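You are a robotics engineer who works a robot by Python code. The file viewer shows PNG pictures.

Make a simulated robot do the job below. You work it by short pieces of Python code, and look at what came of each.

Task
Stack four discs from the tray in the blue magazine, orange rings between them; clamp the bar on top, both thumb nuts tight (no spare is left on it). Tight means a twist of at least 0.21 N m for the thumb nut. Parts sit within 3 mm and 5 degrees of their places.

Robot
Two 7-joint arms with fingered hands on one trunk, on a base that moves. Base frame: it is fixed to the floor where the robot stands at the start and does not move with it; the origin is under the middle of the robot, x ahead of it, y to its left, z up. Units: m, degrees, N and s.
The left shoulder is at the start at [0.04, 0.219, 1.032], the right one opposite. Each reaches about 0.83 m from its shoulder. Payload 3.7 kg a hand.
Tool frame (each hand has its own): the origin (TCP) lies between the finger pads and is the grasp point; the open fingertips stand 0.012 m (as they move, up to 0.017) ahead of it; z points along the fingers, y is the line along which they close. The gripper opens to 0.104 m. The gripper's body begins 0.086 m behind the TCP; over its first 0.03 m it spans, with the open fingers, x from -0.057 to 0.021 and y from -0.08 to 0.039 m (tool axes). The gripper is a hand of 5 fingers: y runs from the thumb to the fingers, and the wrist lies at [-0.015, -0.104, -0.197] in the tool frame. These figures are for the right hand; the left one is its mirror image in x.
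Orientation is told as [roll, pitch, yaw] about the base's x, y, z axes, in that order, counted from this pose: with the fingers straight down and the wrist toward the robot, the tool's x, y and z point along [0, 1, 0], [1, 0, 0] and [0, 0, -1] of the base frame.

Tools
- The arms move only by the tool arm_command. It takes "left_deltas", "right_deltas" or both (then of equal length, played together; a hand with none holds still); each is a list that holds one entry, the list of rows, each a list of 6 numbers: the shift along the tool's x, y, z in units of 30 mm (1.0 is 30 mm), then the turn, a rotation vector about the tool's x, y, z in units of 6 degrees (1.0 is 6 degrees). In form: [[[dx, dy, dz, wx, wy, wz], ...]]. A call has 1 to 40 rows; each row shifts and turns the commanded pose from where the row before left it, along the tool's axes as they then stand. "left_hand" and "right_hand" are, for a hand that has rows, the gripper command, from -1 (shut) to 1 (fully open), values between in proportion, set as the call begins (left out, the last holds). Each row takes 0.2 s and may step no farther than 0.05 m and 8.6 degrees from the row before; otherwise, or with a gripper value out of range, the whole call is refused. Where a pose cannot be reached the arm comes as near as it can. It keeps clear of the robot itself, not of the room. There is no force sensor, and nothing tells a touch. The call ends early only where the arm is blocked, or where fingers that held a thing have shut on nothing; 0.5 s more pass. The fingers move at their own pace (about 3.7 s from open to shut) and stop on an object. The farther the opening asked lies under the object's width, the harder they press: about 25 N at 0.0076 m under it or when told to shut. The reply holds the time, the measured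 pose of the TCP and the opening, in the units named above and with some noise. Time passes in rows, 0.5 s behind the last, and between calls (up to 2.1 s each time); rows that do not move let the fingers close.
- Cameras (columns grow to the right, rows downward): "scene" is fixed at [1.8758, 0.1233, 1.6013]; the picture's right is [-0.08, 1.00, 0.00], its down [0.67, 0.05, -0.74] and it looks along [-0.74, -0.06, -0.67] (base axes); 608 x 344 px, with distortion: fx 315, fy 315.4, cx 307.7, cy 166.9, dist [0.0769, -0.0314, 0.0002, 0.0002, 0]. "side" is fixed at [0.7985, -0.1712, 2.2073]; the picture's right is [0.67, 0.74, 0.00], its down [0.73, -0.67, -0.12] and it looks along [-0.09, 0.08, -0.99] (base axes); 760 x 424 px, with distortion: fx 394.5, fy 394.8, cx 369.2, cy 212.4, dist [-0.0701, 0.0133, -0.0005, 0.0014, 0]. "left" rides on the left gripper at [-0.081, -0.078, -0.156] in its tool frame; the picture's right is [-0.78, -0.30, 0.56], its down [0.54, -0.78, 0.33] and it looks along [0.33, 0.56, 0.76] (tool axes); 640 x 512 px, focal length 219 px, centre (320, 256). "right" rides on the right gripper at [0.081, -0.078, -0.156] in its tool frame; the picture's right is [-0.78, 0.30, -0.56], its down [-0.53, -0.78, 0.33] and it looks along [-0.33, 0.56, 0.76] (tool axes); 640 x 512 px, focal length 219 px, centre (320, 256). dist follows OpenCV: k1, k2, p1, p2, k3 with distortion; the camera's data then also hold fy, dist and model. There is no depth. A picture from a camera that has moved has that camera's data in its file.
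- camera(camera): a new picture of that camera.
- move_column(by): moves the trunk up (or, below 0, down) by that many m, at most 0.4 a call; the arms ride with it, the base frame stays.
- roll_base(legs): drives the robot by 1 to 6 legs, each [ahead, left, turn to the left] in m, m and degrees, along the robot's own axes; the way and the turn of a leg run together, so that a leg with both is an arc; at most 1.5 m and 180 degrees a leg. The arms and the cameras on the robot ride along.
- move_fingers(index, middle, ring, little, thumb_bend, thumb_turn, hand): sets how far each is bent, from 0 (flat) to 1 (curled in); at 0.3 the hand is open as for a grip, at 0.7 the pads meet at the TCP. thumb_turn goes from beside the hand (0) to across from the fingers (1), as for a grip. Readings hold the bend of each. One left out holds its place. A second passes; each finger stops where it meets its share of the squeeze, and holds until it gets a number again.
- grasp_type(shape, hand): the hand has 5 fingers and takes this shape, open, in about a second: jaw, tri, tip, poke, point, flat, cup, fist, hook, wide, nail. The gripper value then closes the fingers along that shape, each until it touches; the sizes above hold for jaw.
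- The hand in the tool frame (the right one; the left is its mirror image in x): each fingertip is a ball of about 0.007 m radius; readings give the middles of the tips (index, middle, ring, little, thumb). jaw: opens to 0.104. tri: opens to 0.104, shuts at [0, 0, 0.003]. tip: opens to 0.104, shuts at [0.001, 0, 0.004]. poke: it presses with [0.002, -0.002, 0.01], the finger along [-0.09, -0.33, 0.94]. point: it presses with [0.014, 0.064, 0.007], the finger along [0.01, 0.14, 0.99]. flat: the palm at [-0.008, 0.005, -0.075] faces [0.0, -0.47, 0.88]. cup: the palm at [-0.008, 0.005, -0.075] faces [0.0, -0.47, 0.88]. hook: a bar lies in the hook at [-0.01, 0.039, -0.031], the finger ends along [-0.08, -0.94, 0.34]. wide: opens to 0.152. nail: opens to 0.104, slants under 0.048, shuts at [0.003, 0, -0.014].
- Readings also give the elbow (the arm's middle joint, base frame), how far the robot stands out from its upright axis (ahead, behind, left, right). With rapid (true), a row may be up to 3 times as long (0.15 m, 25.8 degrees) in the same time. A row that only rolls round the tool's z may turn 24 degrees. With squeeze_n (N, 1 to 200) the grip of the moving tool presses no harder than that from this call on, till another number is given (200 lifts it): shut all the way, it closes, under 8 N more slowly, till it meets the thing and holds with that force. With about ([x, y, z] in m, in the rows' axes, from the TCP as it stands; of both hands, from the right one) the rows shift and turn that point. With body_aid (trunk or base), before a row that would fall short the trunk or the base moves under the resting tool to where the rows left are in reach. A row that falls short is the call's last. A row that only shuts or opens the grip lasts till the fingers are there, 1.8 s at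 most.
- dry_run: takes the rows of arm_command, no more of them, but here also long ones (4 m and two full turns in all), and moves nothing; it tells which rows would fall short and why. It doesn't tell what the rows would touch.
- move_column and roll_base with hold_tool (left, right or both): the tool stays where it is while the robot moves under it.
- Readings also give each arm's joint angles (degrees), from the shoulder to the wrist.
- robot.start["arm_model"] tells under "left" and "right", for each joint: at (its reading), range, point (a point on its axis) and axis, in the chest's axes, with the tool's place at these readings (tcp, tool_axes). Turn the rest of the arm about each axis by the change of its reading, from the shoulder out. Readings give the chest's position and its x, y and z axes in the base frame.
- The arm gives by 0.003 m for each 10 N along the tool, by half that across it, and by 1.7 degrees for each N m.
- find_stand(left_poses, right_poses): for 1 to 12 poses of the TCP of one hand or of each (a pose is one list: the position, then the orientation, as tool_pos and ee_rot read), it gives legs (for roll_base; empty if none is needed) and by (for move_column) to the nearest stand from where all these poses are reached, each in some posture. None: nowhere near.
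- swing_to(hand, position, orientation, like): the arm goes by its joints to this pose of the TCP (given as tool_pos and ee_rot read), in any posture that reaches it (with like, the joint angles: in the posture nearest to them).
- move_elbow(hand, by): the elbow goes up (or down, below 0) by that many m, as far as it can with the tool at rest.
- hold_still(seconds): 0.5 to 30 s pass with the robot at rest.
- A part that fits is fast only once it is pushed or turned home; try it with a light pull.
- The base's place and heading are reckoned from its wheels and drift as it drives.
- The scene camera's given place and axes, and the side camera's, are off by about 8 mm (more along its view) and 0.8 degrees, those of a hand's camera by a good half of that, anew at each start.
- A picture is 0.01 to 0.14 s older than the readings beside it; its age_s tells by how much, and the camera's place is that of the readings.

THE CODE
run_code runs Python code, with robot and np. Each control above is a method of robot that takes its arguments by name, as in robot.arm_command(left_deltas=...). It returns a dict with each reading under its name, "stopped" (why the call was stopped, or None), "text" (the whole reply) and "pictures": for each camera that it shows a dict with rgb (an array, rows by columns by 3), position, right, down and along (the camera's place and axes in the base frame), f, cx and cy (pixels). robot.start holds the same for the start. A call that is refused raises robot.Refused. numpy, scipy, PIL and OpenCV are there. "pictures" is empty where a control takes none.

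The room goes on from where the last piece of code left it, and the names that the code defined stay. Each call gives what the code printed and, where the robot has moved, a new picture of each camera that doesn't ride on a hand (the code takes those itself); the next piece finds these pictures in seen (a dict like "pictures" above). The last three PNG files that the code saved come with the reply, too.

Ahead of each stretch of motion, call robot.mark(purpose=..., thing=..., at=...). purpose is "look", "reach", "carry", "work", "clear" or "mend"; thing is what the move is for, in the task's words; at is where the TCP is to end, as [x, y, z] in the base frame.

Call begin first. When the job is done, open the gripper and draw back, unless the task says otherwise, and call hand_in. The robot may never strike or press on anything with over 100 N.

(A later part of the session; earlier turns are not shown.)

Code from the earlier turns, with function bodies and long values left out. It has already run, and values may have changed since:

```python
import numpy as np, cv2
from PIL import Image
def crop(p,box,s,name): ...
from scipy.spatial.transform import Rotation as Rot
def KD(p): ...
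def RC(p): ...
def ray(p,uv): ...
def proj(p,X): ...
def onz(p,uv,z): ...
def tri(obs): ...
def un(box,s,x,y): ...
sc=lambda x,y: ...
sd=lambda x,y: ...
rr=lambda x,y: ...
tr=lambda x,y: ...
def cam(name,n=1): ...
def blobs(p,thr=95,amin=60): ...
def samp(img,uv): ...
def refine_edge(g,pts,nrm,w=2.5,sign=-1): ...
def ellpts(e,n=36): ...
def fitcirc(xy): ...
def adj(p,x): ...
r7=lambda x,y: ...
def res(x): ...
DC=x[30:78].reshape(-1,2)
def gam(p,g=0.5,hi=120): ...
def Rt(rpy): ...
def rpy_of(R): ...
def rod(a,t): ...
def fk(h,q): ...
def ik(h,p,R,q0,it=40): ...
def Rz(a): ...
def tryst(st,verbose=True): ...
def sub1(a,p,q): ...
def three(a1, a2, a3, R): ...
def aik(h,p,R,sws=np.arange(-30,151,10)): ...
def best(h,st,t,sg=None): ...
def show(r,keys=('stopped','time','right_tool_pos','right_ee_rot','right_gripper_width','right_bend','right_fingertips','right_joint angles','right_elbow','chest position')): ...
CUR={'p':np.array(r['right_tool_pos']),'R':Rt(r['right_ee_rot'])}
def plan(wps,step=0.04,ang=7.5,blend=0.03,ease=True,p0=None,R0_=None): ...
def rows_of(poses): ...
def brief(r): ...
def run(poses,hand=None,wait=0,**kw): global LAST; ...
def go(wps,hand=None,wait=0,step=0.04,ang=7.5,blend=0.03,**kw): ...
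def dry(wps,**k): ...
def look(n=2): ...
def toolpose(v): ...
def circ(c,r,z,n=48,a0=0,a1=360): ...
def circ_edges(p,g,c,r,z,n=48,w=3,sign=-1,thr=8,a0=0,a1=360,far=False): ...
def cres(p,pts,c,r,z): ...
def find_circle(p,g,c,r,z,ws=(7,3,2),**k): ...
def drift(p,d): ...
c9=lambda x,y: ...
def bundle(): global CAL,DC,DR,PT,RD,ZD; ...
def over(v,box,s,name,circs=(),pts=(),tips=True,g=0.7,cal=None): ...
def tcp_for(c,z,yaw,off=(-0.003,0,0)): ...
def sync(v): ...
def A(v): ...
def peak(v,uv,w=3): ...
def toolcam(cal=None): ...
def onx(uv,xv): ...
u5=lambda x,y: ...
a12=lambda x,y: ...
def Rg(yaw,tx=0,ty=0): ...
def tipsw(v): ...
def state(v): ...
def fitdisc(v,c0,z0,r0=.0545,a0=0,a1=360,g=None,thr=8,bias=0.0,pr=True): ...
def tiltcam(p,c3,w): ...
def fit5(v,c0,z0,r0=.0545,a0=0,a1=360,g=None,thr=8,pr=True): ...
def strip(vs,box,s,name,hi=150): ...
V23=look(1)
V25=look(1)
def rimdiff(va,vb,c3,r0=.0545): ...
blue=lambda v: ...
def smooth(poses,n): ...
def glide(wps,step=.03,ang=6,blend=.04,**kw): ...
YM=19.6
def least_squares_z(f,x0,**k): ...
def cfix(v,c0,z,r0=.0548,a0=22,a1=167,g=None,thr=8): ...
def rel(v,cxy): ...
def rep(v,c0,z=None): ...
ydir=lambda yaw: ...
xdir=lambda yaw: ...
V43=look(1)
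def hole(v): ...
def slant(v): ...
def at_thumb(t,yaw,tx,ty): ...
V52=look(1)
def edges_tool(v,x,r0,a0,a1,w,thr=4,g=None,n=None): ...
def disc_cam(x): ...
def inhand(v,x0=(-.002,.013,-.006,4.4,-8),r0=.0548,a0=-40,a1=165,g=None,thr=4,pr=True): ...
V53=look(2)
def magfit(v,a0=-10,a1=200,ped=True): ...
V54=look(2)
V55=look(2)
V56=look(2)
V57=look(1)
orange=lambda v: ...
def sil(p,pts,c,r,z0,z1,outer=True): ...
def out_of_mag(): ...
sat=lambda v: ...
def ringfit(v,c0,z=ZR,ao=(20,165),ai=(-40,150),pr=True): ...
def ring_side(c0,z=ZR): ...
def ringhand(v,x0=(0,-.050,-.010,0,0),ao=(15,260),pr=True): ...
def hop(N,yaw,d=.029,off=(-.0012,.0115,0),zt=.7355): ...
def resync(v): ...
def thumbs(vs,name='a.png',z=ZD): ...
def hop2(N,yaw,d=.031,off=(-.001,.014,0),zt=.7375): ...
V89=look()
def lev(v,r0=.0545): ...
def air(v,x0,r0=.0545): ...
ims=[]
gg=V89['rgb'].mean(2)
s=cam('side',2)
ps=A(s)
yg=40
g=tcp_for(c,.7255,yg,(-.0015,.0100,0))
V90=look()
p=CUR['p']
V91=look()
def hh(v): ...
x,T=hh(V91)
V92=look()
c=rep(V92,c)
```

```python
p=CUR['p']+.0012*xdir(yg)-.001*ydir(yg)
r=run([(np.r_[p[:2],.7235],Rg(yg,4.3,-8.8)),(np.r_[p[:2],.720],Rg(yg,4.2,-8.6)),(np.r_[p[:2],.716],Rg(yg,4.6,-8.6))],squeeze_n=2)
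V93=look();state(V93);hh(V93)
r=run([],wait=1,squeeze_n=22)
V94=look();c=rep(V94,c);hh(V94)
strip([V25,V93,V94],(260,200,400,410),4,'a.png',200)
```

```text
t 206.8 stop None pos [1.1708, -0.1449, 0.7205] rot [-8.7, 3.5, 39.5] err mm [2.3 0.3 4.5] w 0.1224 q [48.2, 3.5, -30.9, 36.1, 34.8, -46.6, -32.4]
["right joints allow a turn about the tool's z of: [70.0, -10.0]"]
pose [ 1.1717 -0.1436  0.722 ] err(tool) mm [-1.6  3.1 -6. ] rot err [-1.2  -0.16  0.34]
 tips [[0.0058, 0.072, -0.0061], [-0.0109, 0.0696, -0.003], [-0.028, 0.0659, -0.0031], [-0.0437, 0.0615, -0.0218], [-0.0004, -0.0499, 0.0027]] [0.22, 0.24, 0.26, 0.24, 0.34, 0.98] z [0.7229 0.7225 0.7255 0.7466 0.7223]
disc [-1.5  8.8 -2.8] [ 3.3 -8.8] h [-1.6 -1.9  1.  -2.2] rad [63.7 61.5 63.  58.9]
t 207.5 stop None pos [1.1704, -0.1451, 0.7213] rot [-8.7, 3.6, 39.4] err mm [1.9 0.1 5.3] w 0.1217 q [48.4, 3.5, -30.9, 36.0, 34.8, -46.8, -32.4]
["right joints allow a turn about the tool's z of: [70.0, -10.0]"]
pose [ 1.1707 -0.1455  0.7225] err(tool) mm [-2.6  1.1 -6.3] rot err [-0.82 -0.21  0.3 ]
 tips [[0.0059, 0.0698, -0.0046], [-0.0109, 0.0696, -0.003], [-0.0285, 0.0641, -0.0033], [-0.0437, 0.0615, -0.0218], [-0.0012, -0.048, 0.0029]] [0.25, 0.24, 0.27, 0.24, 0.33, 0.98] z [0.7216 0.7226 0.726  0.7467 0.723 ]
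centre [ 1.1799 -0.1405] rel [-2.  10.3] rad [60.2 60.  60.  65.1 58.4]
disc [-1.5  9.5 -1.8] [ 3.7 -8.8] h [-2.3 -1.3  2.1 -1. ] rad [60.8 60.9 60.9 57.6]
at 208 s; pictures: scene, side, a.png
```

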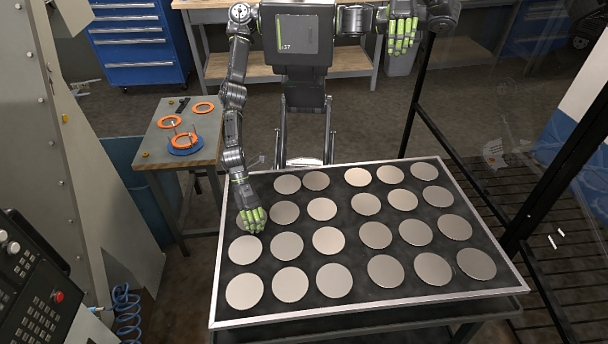

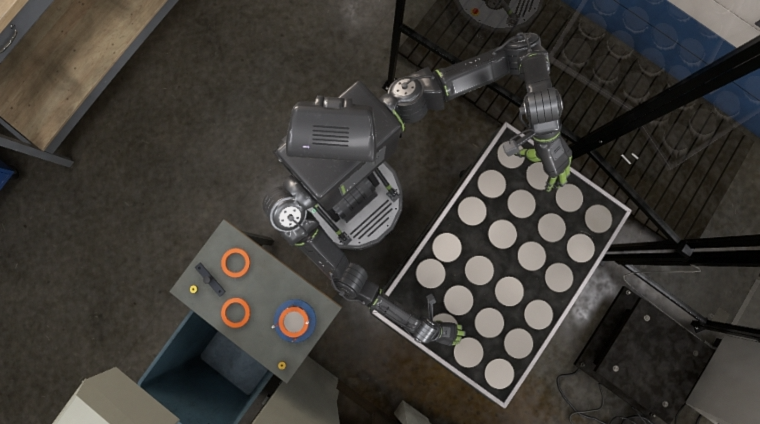

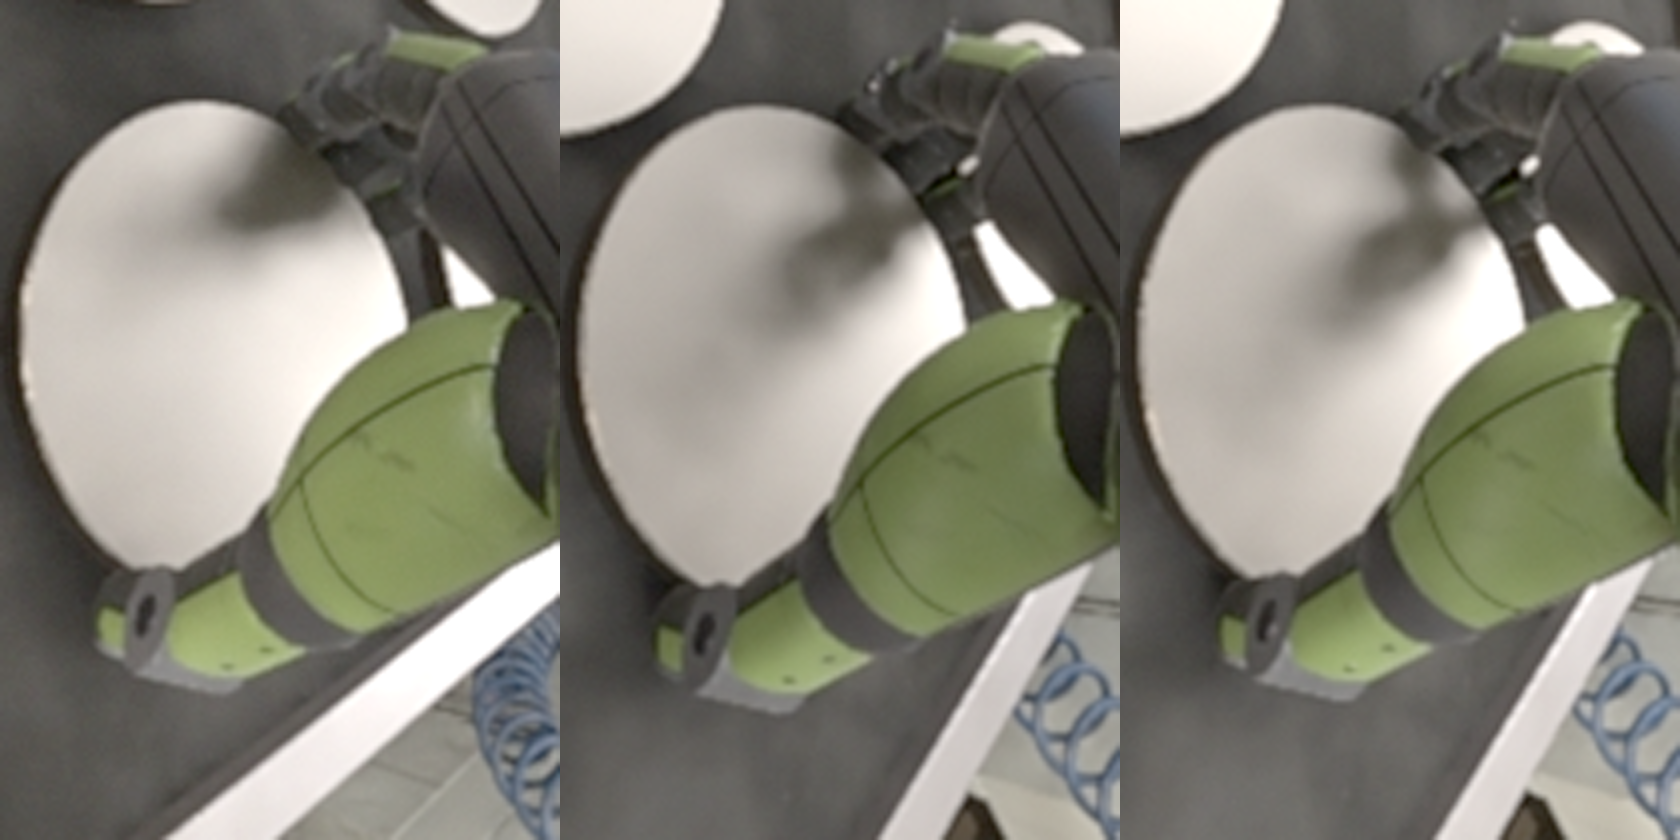

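```python
def prop(c,N,yaw,ov=.025,z0=.7225,tx=3.9,ty=-8.8,dyaw=0):
    d=np.array(N)-c;L=np.linalg.norm(d);u=np.r_[d/L,0];gap=L-.1096;ax=np.cross(u,[0,0,1.])
    C0=np.r_[c,.7185];p0=np.r_[CUR['p'][:2],z0];R0=Rg(yaw,tx,ty);S=gap+ov
    def pose(zc,th,s):
        Q=Rot.from_rotvec(ax*np.radians(th)).as_matrix()@Rot.from_euler('z',dyaw*s/S,degrees=True).as_matrix()
        return (C0+u*s+[0,0,zc]+Q@(p0-C0),Q@R0)
    return pose,S,gap
pose,S,gap=prop(np.array([1.1797,-.1403]),(1.143,-.0293),yg,dyaw=-5);print(S,gap)
P=[pose(*a) for a in[(-.003,0,0),(.002,1,0),(.008,4.8,.002),(.012,7,.009),(.012,7,.021),(.010,6.8,S-.002),(.006,6.3,S)]]
print([ (p.round(4),rpy_of(R).round(1)) for p,R in P[-3:]])
t=robot.dry_run(right_deltas=[rows_of(P+[pose(-.001,6.3,S)])])['text'];print(t)
assert t.startswith('every')
robot.mark(purpose='carry',thing='disc',at=list(map(float,P[-1][0])))
try: r=run(P)
except RuntimeError as e: print(e)
V95=look(1);state(V95);x,T=air(V95,(-.0015,.010,-.001,4,-8.8));print((x[:3]*1e3).round(1),x[3:].round(1),'h',(T[[0,1,2,4],2]*1e3).round(1))
strip([V94,V95],(190,160,450,430),3,'a.png',200)
```

```text
0.032309751517997844 0.007309751517997842
[(array([ 1.1618, -0.1251,  0.7344]), array([-2.2,  1.7, 36.8])), (array([ 1.1588, -0.116 ,  0.7324]), array([-2.3,  1.9, 35.3])), (array([ 1.1582, -0.114 ,  0.7285]), array([-2.8,  2.1, 35. ]))]
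every row is in reach
right fingertips at the last pose, as now bent (base frame): [[1.212, -0.068, 0.724], [1.222, -0.082, 0.723], [1.227, -0.099, 0.724], [1.234, -0.112, 0.743], [1.12, -0.142, 0.72]]
t 209.2 stop None pos [1.1581, -0.1134, 0.7293] rot [-2.6, 1.9, 34.9] err mm [-0.1  0.6  0.8] w 0.1061 q [45.2, 3.0, -29.5, 43.2, 33.0, -50.0, -22.8]
["right joints allow a turn about the tool's z of: [70.0, -20.0]"]
pose [ 1.1588 -0.1135  0.7296] err(tool) mm [ 0.1  0.8 -1.1] rot err [-0.13 -0.01  0.15]
 tips [[0.0059, 0.0698, -0.0046], [-0.0106, 0.0698, -0.001], [-0.0285, 0.0641, -0.0033], [-0.0437, 0.0615, -0.0218], [0.0016, -0.047, 0.0041]] [0.24, 0.24, 0.27, 0.24, 0.37, 0.98] z [0.7315 0.7287 0.7321 0.7513 0.727 ]
[-2.  11.9  1.9] [  5.7 -10. ] h [-0.8 -1.4  4.5  3.1]
at 209 s; pictures: scene, side, a.png
```

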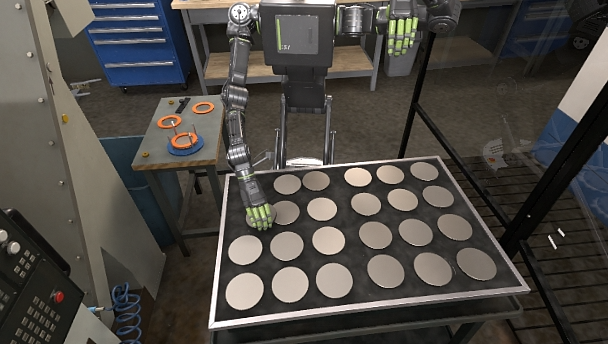

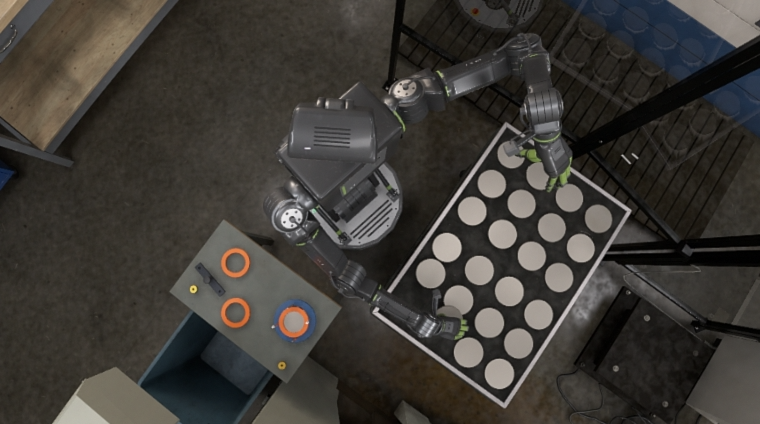

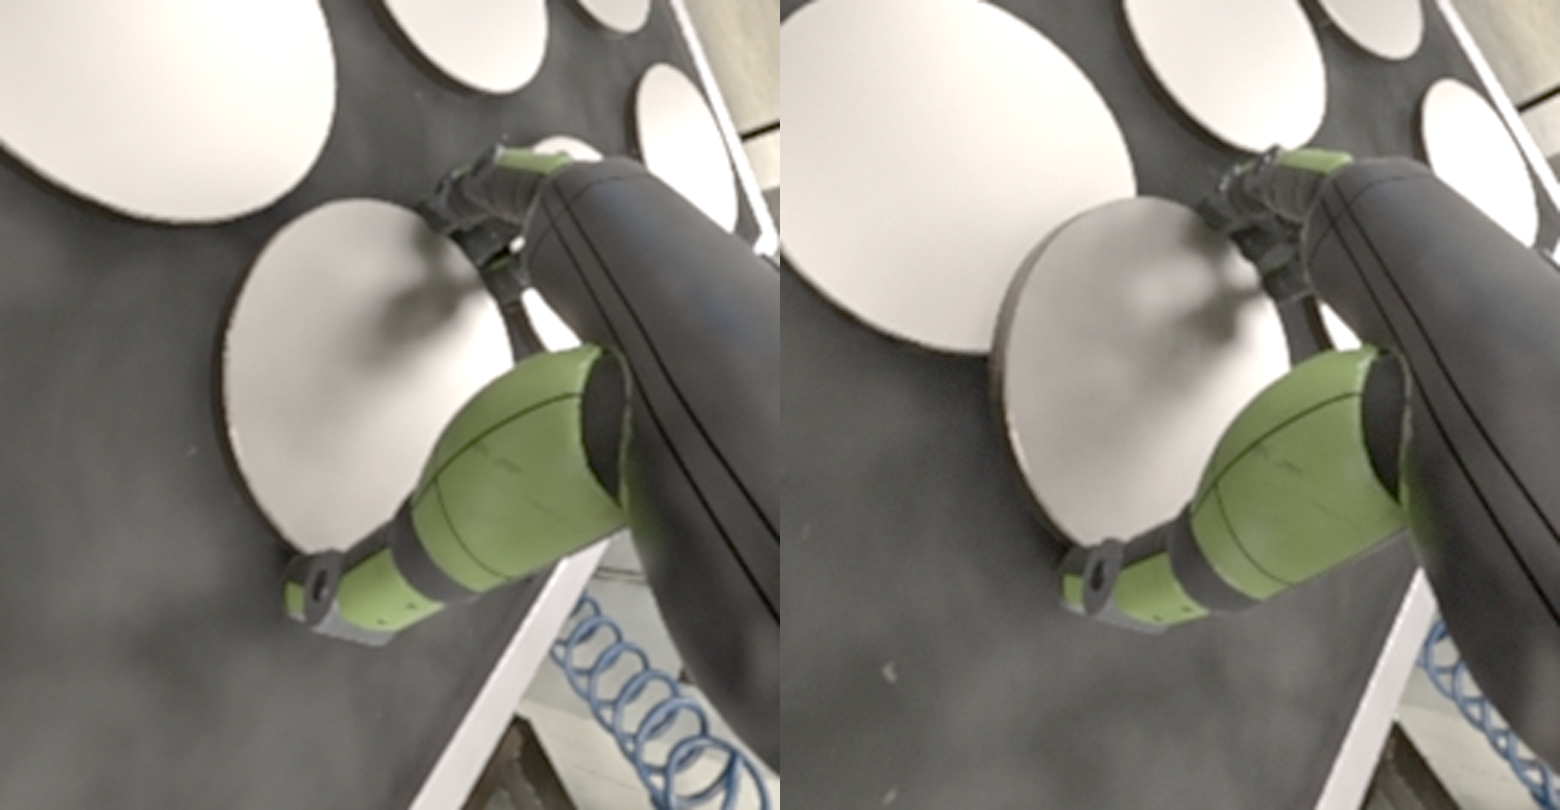

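```python
robot.mark(purpose='reach',thing='disc',at=list(map(float,pose(0,6.3,S)[0])))
r=run([pose(.005,6.3,S),pose(.002,6.2,S),pose(-.0015,6,S)],squeeze_n=1)
def ah(v,x0=(-.0015,.010,-.005,4,-8.8)):
    state(v);x,T=air(v,x0);print('disc',(x[:3]*1e3).round(1),x[3:].round(1),'h',(T[[0,1,2,4],2]*1e3).round(1),'rad',(np.linalg.norm(T[[0,1,2,4],:2],axis=1)*1e3).round(1));return x
V96=look(1);ah(V96)
r=run([],wait=1,squeeze_n=25)
V97=look(1);ah(V97)
strip([V95,V96,V97],(250,200,400,410),4,'a.png',200)
```

```text
t 210.5 stop None pos [1.1599, -0.1137, 0.7225] rot [-3.1, 1.7, 35.0] err mm [1.8 0.3 1.5] w 0.1207 q [45.4, 2.5, -29.6, 41.5, 32.8, -48.5, -23.4]
["right joints allow a turn about the tool's z of: [70.0, -20.0]"]
pose [ 1.1587 -0.1135  0.7244] err(tool) mm [-0.1  0.7 -3.4] rot err [-0.42 -0.14  0.16]
 tips [[0.0064, 0.0732, -0.0056], [-0.0094, 0.0715, -0.0018], [-0.0269, 0.0665, -0.004], [-0.0437, 0.0615, -0.0218], [-0.0013, -0.0495, 0.0034]] [0.22, 0.24, 0.25, 0.24, 0.32, 0.99] z [0.7273 0.7245 0.7278 0.7467 0.7225]
disc [-1.8  9.1 -5.7] [  4.  -10.3] h [-6.  -6.8 -1.2 -4.9] rad [64.4 62.7 62.7 59.1]
t 211.1 stop None pos [1.159, -0.1143, 0.7233] rot [-3.1, 2.1, 35.0] err mm [ 0.9 -0.3  2.3] w 0.1218 q [45.3, 2.6, -29.7, 41.7, 32.8, -48.8, -23.4]
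["right joints allow a turn about the tool's z of: [70.0, -20.0]"]
pose [ 1.1583 -0.1135  0.7241] err(tool) mm [ 0.1  0.2 -3.2] rot err [-0.12 -0.13 -0.09]
 tips [[0.0063, 0.0716, -0.0056], [-0.0107, 0.0699, -0.0031], [-0.028, 0.0668, -0.0035], [-0.0437, 0.0615, -0.0218], [-0.0013, -0.0462, 0.0026]] [0.24, 0.24, 0.26, 0.24, 0.34, 0.99] z [0.7268 0.7253 0.7268 0.7461 0.7233]
disc [-2.6 11.6 -4.1] [  5.4 -10.6] h [-5.7 -4.9 -1.1 -1.3] rad [60.4 58.7 60.8 58.1]
at 211 s; pictures: scene, side, a.png
```

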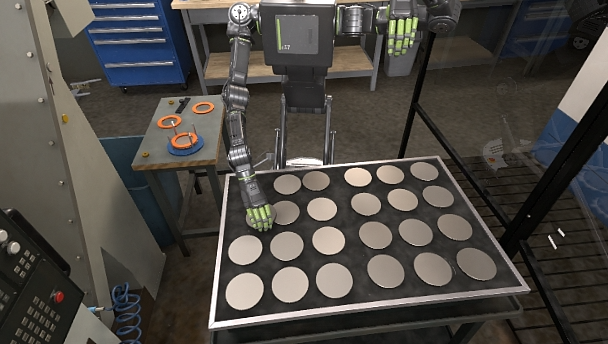

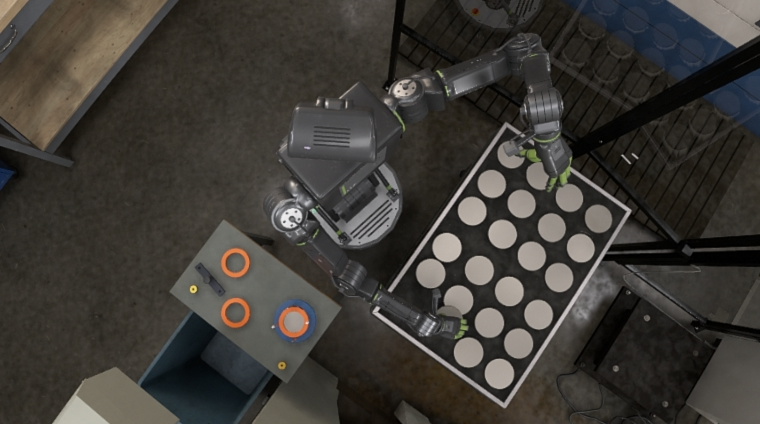

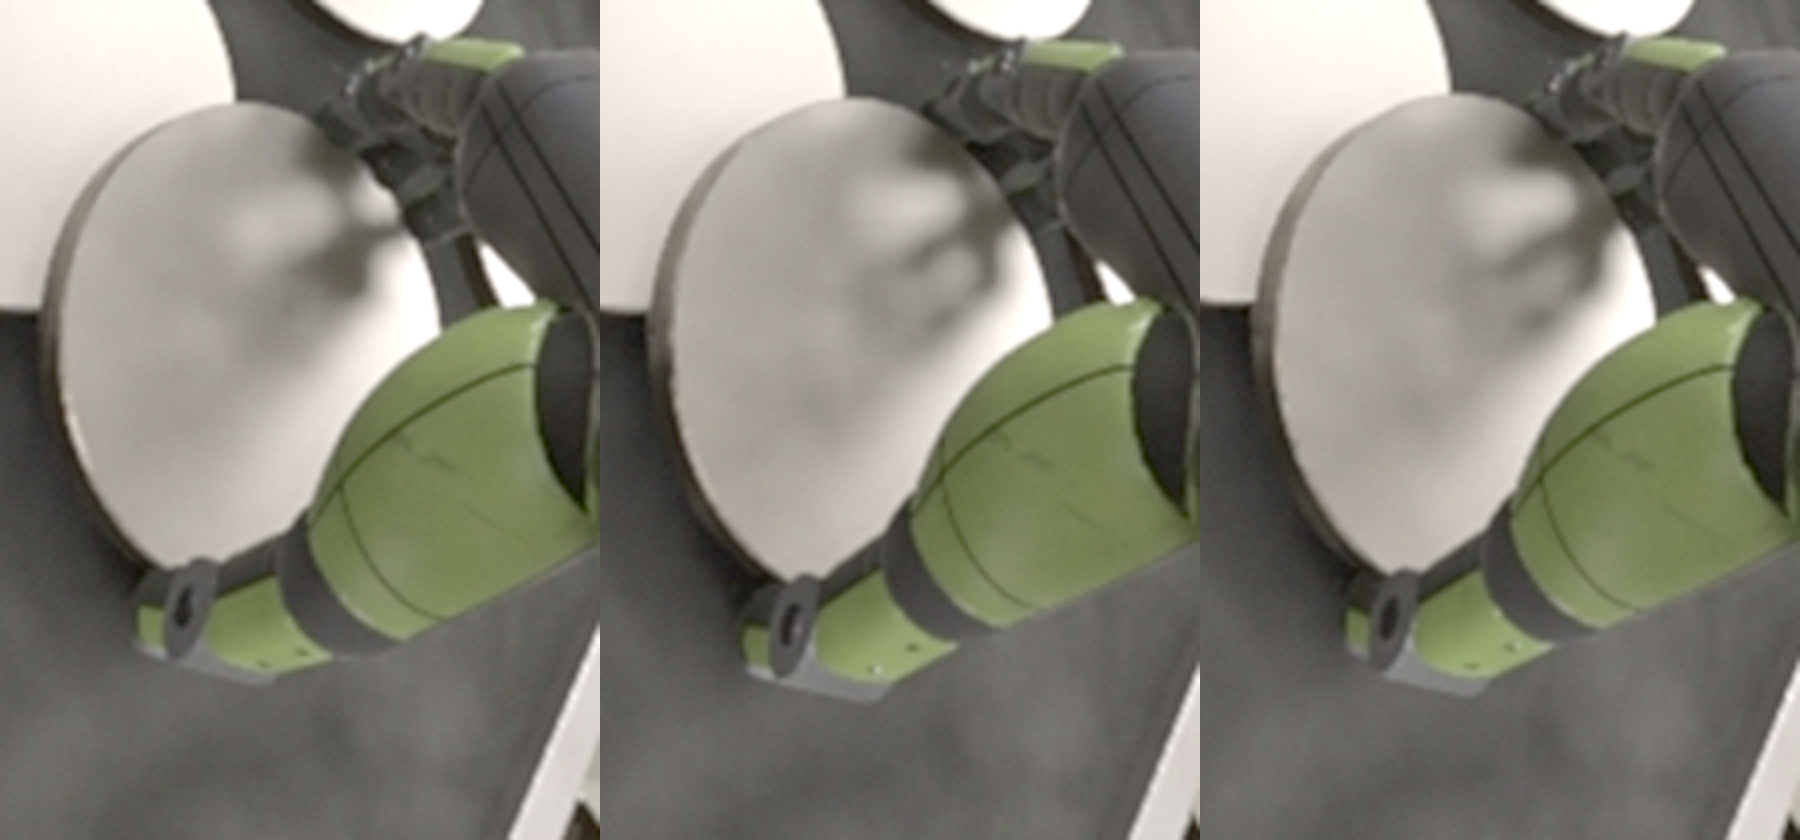

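```python
robot.mark(purpose='carry',thing='disc',at=[.779,-.527,.757])
try: r=glide([(CUR['p']+[-.002,-.002,.022],Rg(34,3.3,-6),.008),(np.array([1.03,-.195,.765]),Rg(30,4.4,-9.3),.025)],blend=.015)
except RuntimeError as e: print(e)
V98=look(1);ah(V98)
strip([V97,V98,V52],(250,200,400,410),4,'a.png',200)
```

```text
t 214.0 stop None pos [1.0297, -0.1942, 0.7638] rot [-9.3, 4.1, 29.6] err mm [-0.3  0.8 -1.2] w 0.1048 q [20.2, 21.7, -27.9, 96.0, 21.4, -70.2, -3.8]
["right joints allow a turn about the tool's z of: [80.0, -130.0]"]
pose [ 1.0296 -0.1946  0.7638] err(tool) mm [ 0.7 -0.1  1.1] rot err [-0.25  0.03  0.16]
 tips [[0.0063, 0.0716, -0.0056], [-0.0111, 0.07, -0.0026], [-0.0281, 0.0652, -0.0033], [-0.0437, 0.0615, -0.0218], [-0.0002, -0.0463, 0.0032]] [0.24, 0.24, 0.26, 0.24, 0.39, 0.99] z [0.7632 0.7631 0.7669 0.7879 0.764 ]
disc [-1.5 11.  -4.5] [ 4.6 -9.9] h [-5.1 -5.  -1.  -3.2] rad [60.9 59.6 60.4 57.7]
at 214 s; pictures: scene, side, a.png
```

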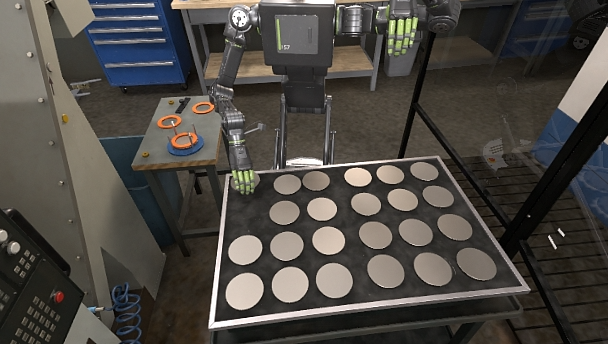

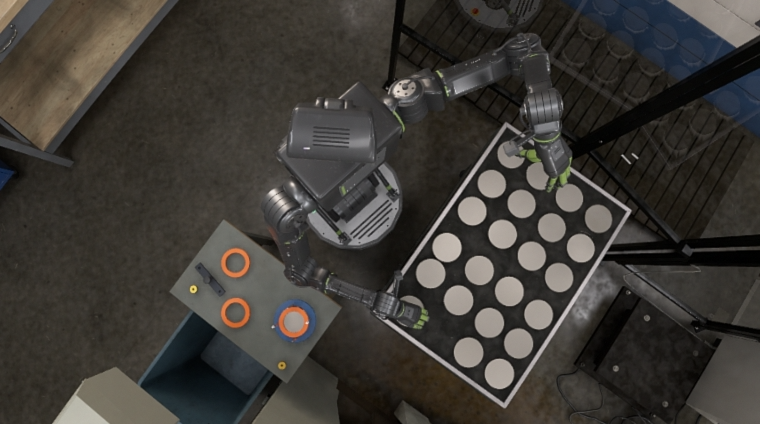

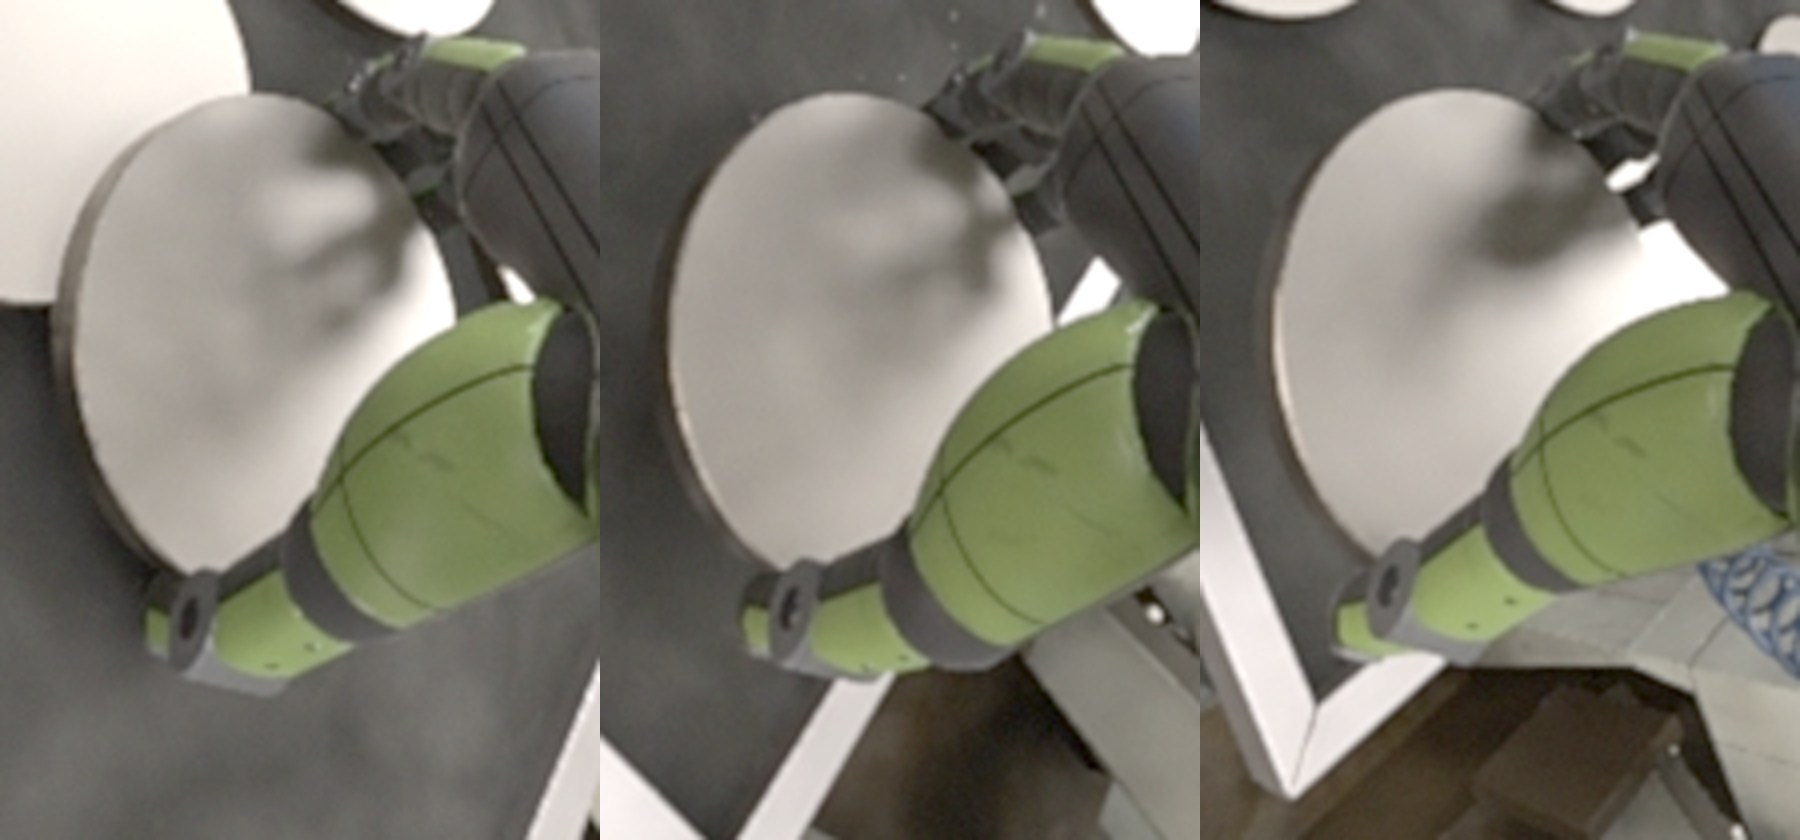

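```python
V98b=look(3)
r=robot.hold_still(seconds=1.0);LAST=r;brief(r)
V99=look(3);xa=ah(V98b);xb=ah(V99)
def creep(va,vb,x):
    p=disc_cam(x);out=[]
    for a0,a1 in((-70,-45),(20,50),(70,110),(130,160)):
        out.append([np.mean(cres(p,edges_tool(v,x,.0548,a0,a1,2,4,n=40),np.zeros(2),.0545,0)) for v in(va,vb)])
    print('edge shift px',np.diff(out,axis=1).ravel().round(2))
creep(V98b,V99,xa);creep(V97,V98b,xa)
strip([V98b,V99],(270,290,370,400),6,'a.png',200)
```

```text
t 215.0 stop None pos [1.0294, -0.194, 0.7638] rot [-9.3, 4.2, 29.5] err mm [-0.6  1.  -1.2] w 0.1048 q [20.3, 21.6, -27.9, 96.0, 21.3, -70.4, -3.8]
pose [ 1.0296 -0.1946  0.7638] err(tool) mm [ 0.7 -0.1  1.1] rot err [-0.25  0.03  0.16]
 tips [[0.0063, 0.0716, -0.0056], [-0.0111, 0.07, -0.0026], [-0.0281, 0.0652, -0.0033], [-0.0437, 0.0615, -0.0218], [-0.0002, -0.0463, 0.0032]] [0.24, 0.24, 0.26, 0.24, 0.39, 0.99] z [0.7632 0.7631 0.7669 0.7879 0.764 ]
disc [-1.5 10.9 -4.6] [ 4.6 -9.9] h [-5.2 -5.  -1.  -3.3] rad [60.9 59.7 60.4 57.7]
pose [ 1.0294 -0.1943  0.7637] err(tool) mm [ 1.1 -0.1  1.1] rot err [-0.1   0.01  0.12]
 tips [[0.0063, 0.0716, -0.0056], [-0.0111, 0.07, -0.0026], [-0.0281, 0.0652, -0.0033], [-0.0437, 0.0615, -0.0218], [-0.0002, -0.0463, 0.0032]] [0.24, 0.24, 0.26, 0.24, 0.39, 0.99] z [0.7629 0.7629 0.7667 0.7877 0.7641]
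disc [-1.5 11.1 -4.4] [ 4.7 -9.8] h [-5.1 -4.9 -0.9 -3. ] rad [60.8 59.5 60.3 57.8]
edge shift px [ 0.04  0.    0.02 -0.01]
edge shift px [-0.71 -0.35  1.03  0.84]
at 215 s; pictures: scene, side, a.png
```

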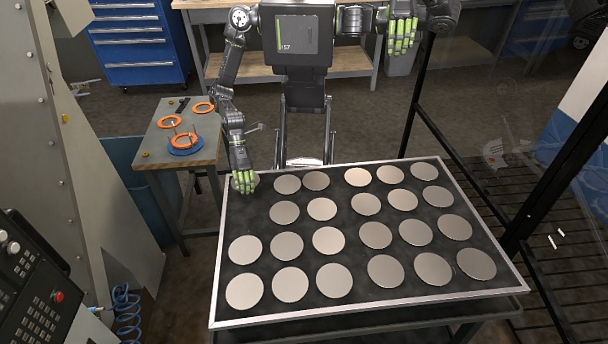

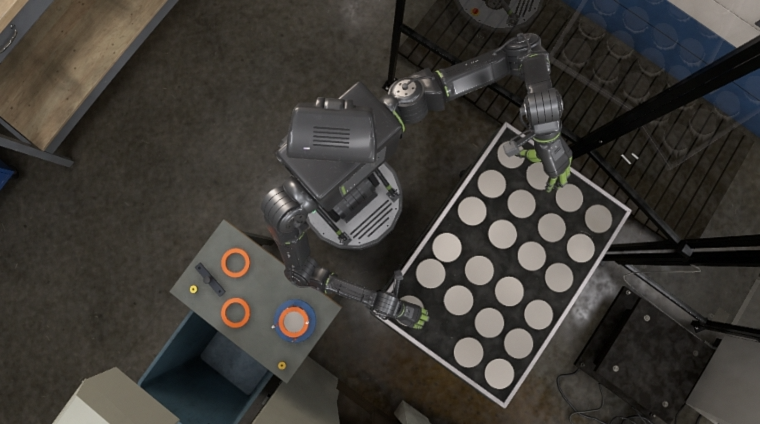

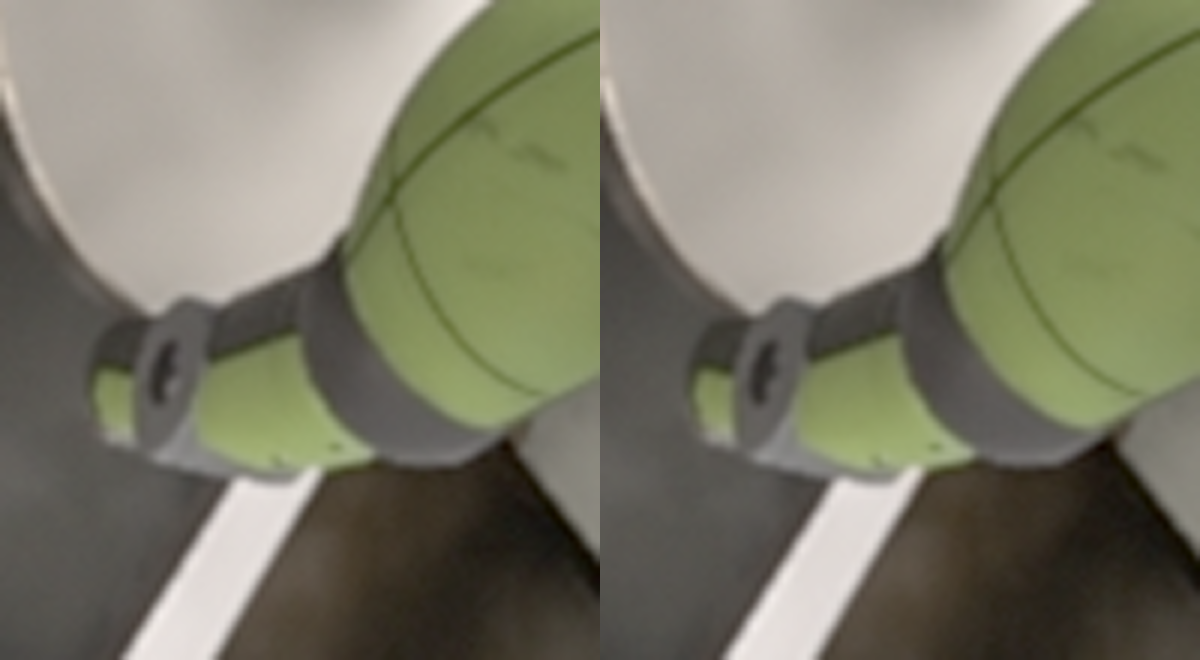

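```python
H=np.array([.7798,-.5280,.836])
try: r=glide([(np.array([.88,-.395,.842]),Rg(23,4.5,-9.6),.03),(H,Rg(YM,4.6,-9.7),.03)],blend=.06)
except RuntimeError as e: print(e)
V100=look(2);x=ah(V100);magfit(V100,ped=False);magfit(V55,ped=False);magfit(V53,ped=False);magfit(V54,ped=False)
strip([V53,V100],(190,200,420,450),3.6,'a.png',255)
```

```text
t 219.7 stop None pos [0.7789, -0.5279, 0.8336] rot [-9.5, 4.5, 19.4] err mm [-0.9  0.1 -2.4] w 0.1049 q [-48.9, 42.8, 46.8, 117.2, 68.6, -60.5, -34.8]
["right joints allow a turn about the tool's z of: [310.0, -300.0]"]
pose [ 0.7802 -0.5273  0.8346] err(tool) mm [0.8 0.7 1.3] rot err [-0.19  0.19 -0.08]
 tips [[0.0063, 0.0716, -0.0056], [-0.0091, 0.0702, -0.0014], [-0.0272, 0.065, -0.0035], [-0.0437, 0.0615, -0.0218], [-0.0002, -0.0463, 0.0032]] [0.24, 0.24, 0.26, 0.24, 0.39, 0.98] z [0.8335 0.8321 0.8375 0.8585 0.835 ]
disc [-2.4 13.8  0.1] [ 7.6 -9.8] h [-3.6 -4.9  0.9  4.5] rad [58.6 56.6 57.  60.1]
mag [ 0.7911 -0.5239] 0.078 71 0.26 rel [-0.4 11.4]
mag [ 0.7915 -0.5224] 0.0781 72 0.36 rel [-0.2 13.1]
mag [ 0.7912 -0.5232] 0.0783 72 0.32 rel [-2.4 12.2]
mag [ 0.7905 -0.5228] 0.0781 72 0.3 rel [-1.8 11. ]
at 220 s; pictures: scene, side, a.png
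```

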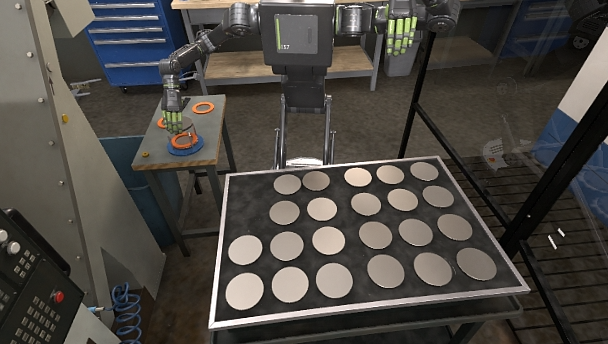

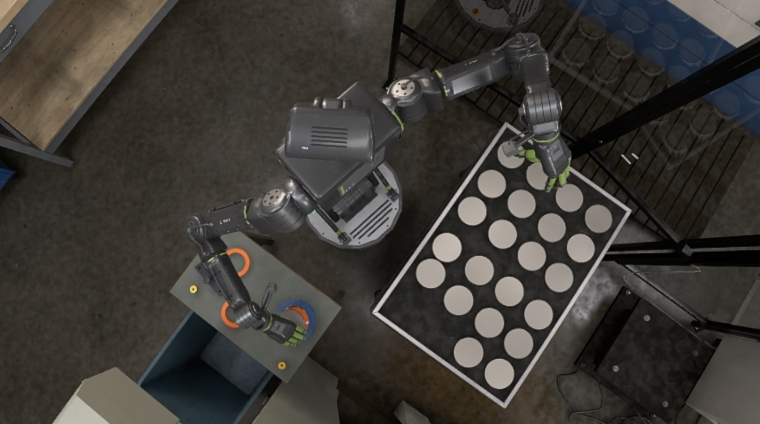

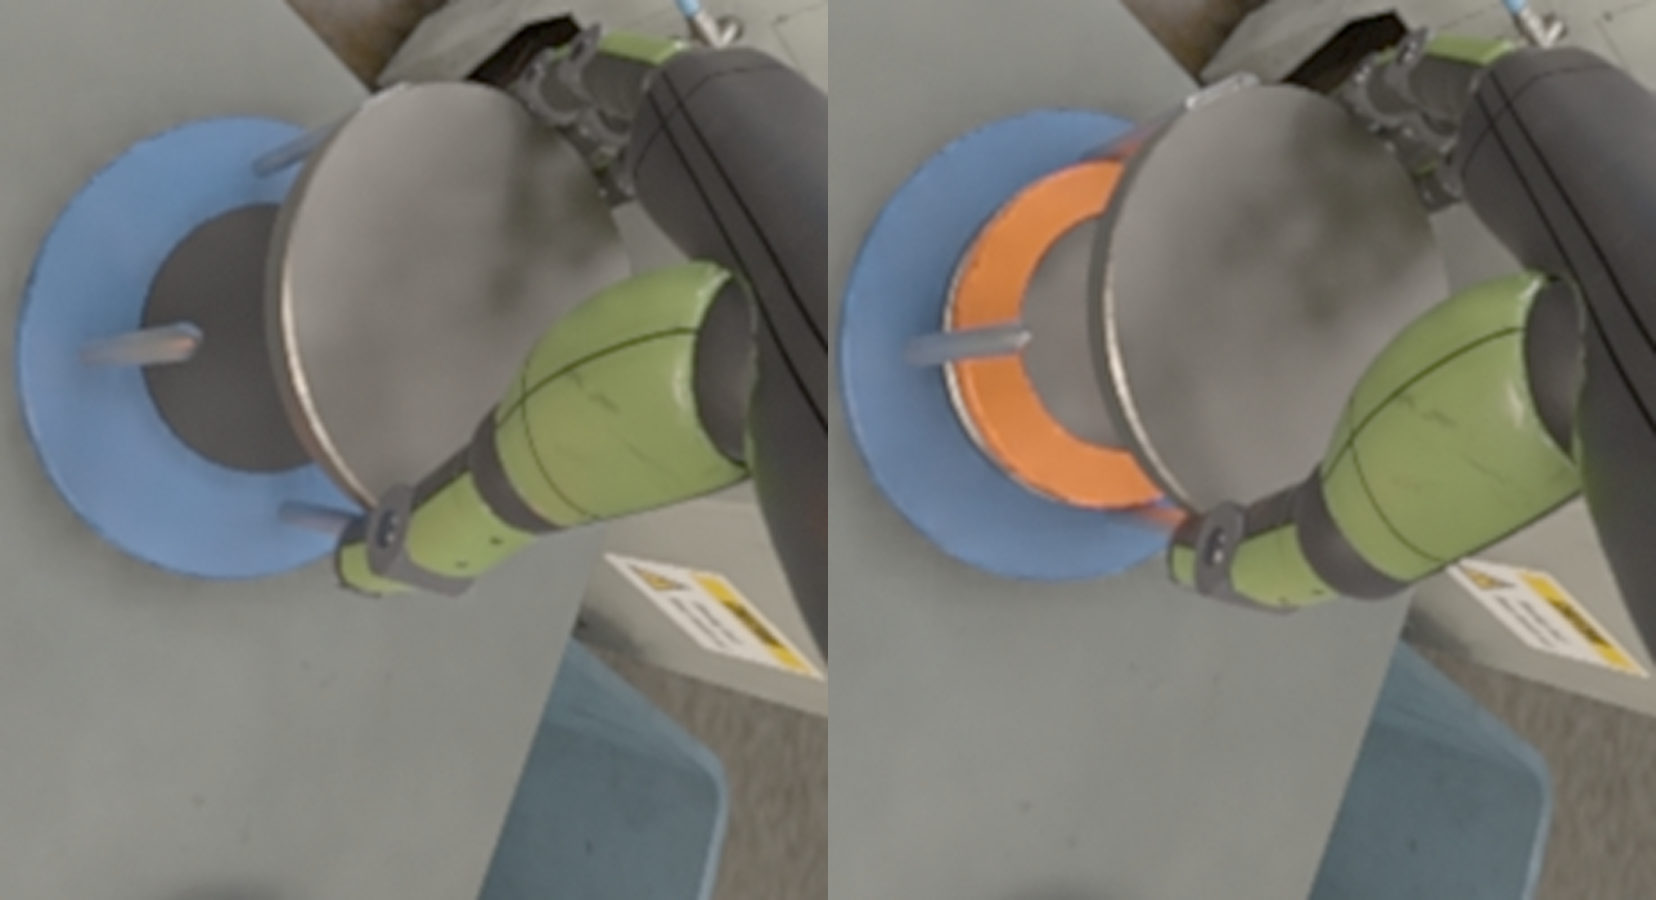

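```python
p=CUR['p']+[-.0004,-.0005,0];R=CUR['R']
r=run([(np.r_[p[:2],z],R) for z in(.833,.829,.825,.821,.818)])
V101=look(2);x=ah(V101);magfit(V101,ped=False);magfit(V56,ped=False)
strip([V55,V101],(190,200,420,450),3.6,'a.png',255)
```

```text
t 221.2 stop None pos [0.7796, -0.5279, 0.8168] rot [-9.4, 4.5, 19.4] err mm [ 0.2  0.6 -1.2] w 0.105 q [-47.9, 42.2, 43.9, 115.1, 67.5, -58.3, -36.3]
["right joints allow a turn about the tool's z of: [310.0, -180.0]"]
pose [ 0.78   -0.5275  0.8172] err(tool) mm [0.8 1.  0.6] rot err [-0.17  0.28 -0.08]
 tips [[0.0063, 0.0716, -0.0056], [-0.0116, 0.0702, -0.0019], [-0.028, 0.0649, -0.0025], [-0.0437, 0.0615, -0.0218], [-0.0002, -0.0463, 0.0032]] [0.24, 0.24, 0.26, 0.24, 0.39, 0.98] z [0.8161 0.8155 0.8192 0.841  0.8176]
disc [-1.3 11.8 -3. ] [  5.3 -10.2] h [-4.3 -4.6 -0.6 -0.9] rad [60.2 59.1 59.4 58.4]
mag [ 0.7914 -0.5237] 0.0783 71 0.36 rel [-0.2 12. ]
mag [ 0.7889 -0.522 ] 0.0769 67 0.48 rel [ 0.6 11.4]
at 221 s; pictures: scene, side, a.png
```

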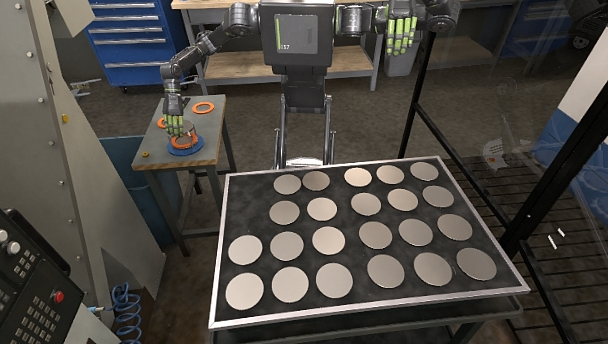

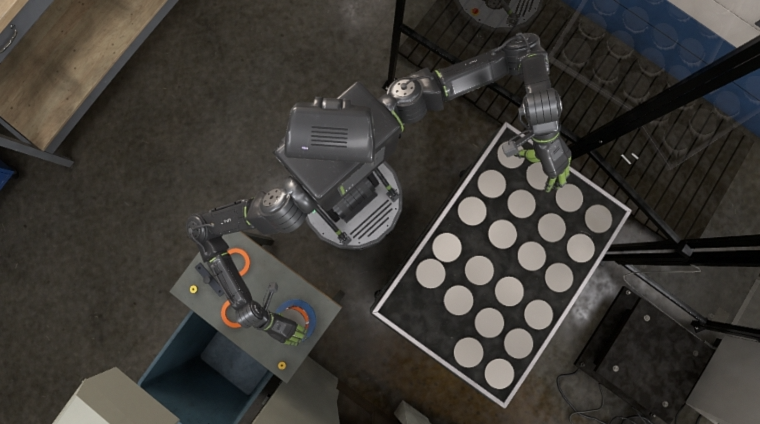

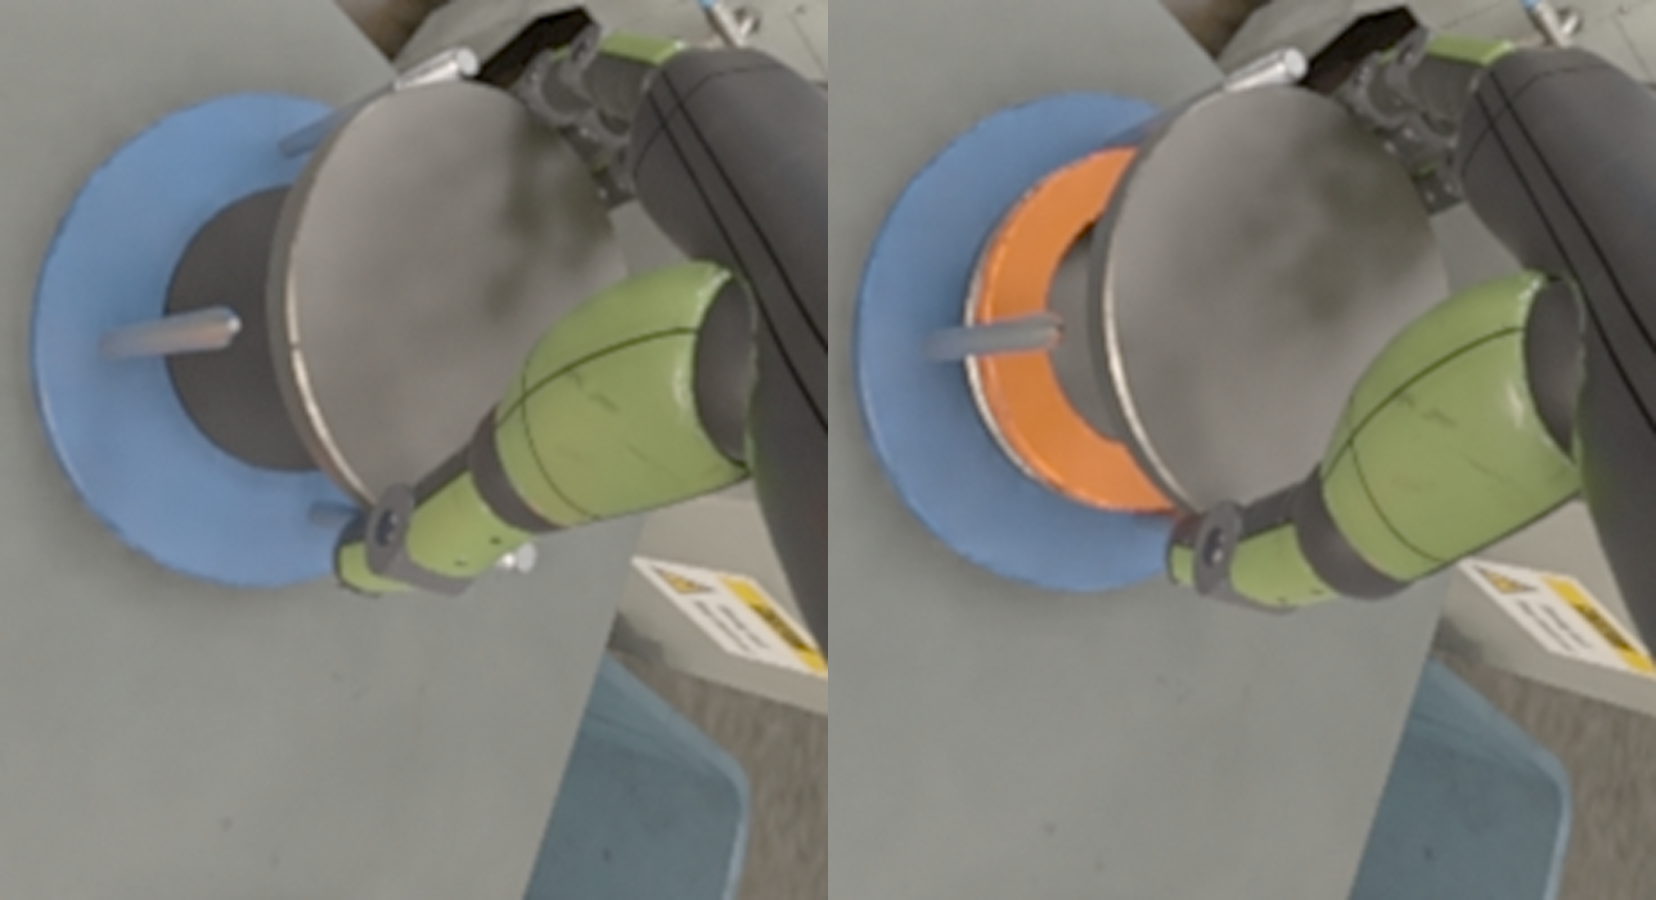

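```python
p=CUR['p']+[-.0003,0,0]
r=glide([(np.r_[p[:2],.7555],CUR['R'],.009)])
V102=look(2);x=ah(V102)
strip([V57,V102],(190,200,420,450),3.6,'a.png',255)
```

```text
t 223.6 stop None pos [0.7789, -0.5274, 0.7573] rot [-9.7, 3.9, 19.3] err mm [-0.2  1.1  1.8] w 0.1046 q [-43.9, 39.8, 34.9, 107.8, 64.7, -51.0, -41.5]
["right joints allow a turn about the tool's z of: [90.0, -180.0]"]
pose [ 0.7788 -0.5268  0.7582] err(tool) mm [ 1.2  0.1 -3. ] rot err [-0.6   0.01  0.02]
 tips [[0.0058, 0.0694, -0.0048], [-0.0116, 0.0702, -0.0019], [-0.0275, 0.0655, -0.0023], [-0.0437, 0.0615, -0.0218], [-0.0017, -0.0463, 0.0031]] [0.24, 0.24, 0.26, 0.24, 0.39, 0.99] z [0.7571 0.7571 0.7605 0.7827 0.7586]
disc [-2.1 12.8 -2.3] [  7.1 -10.4] h [-5.9 -5.7 -1.9  1.9] rad [56.9 57.9 58.5 59.3]
at 224 s; pictures: scene, side, a.png
```

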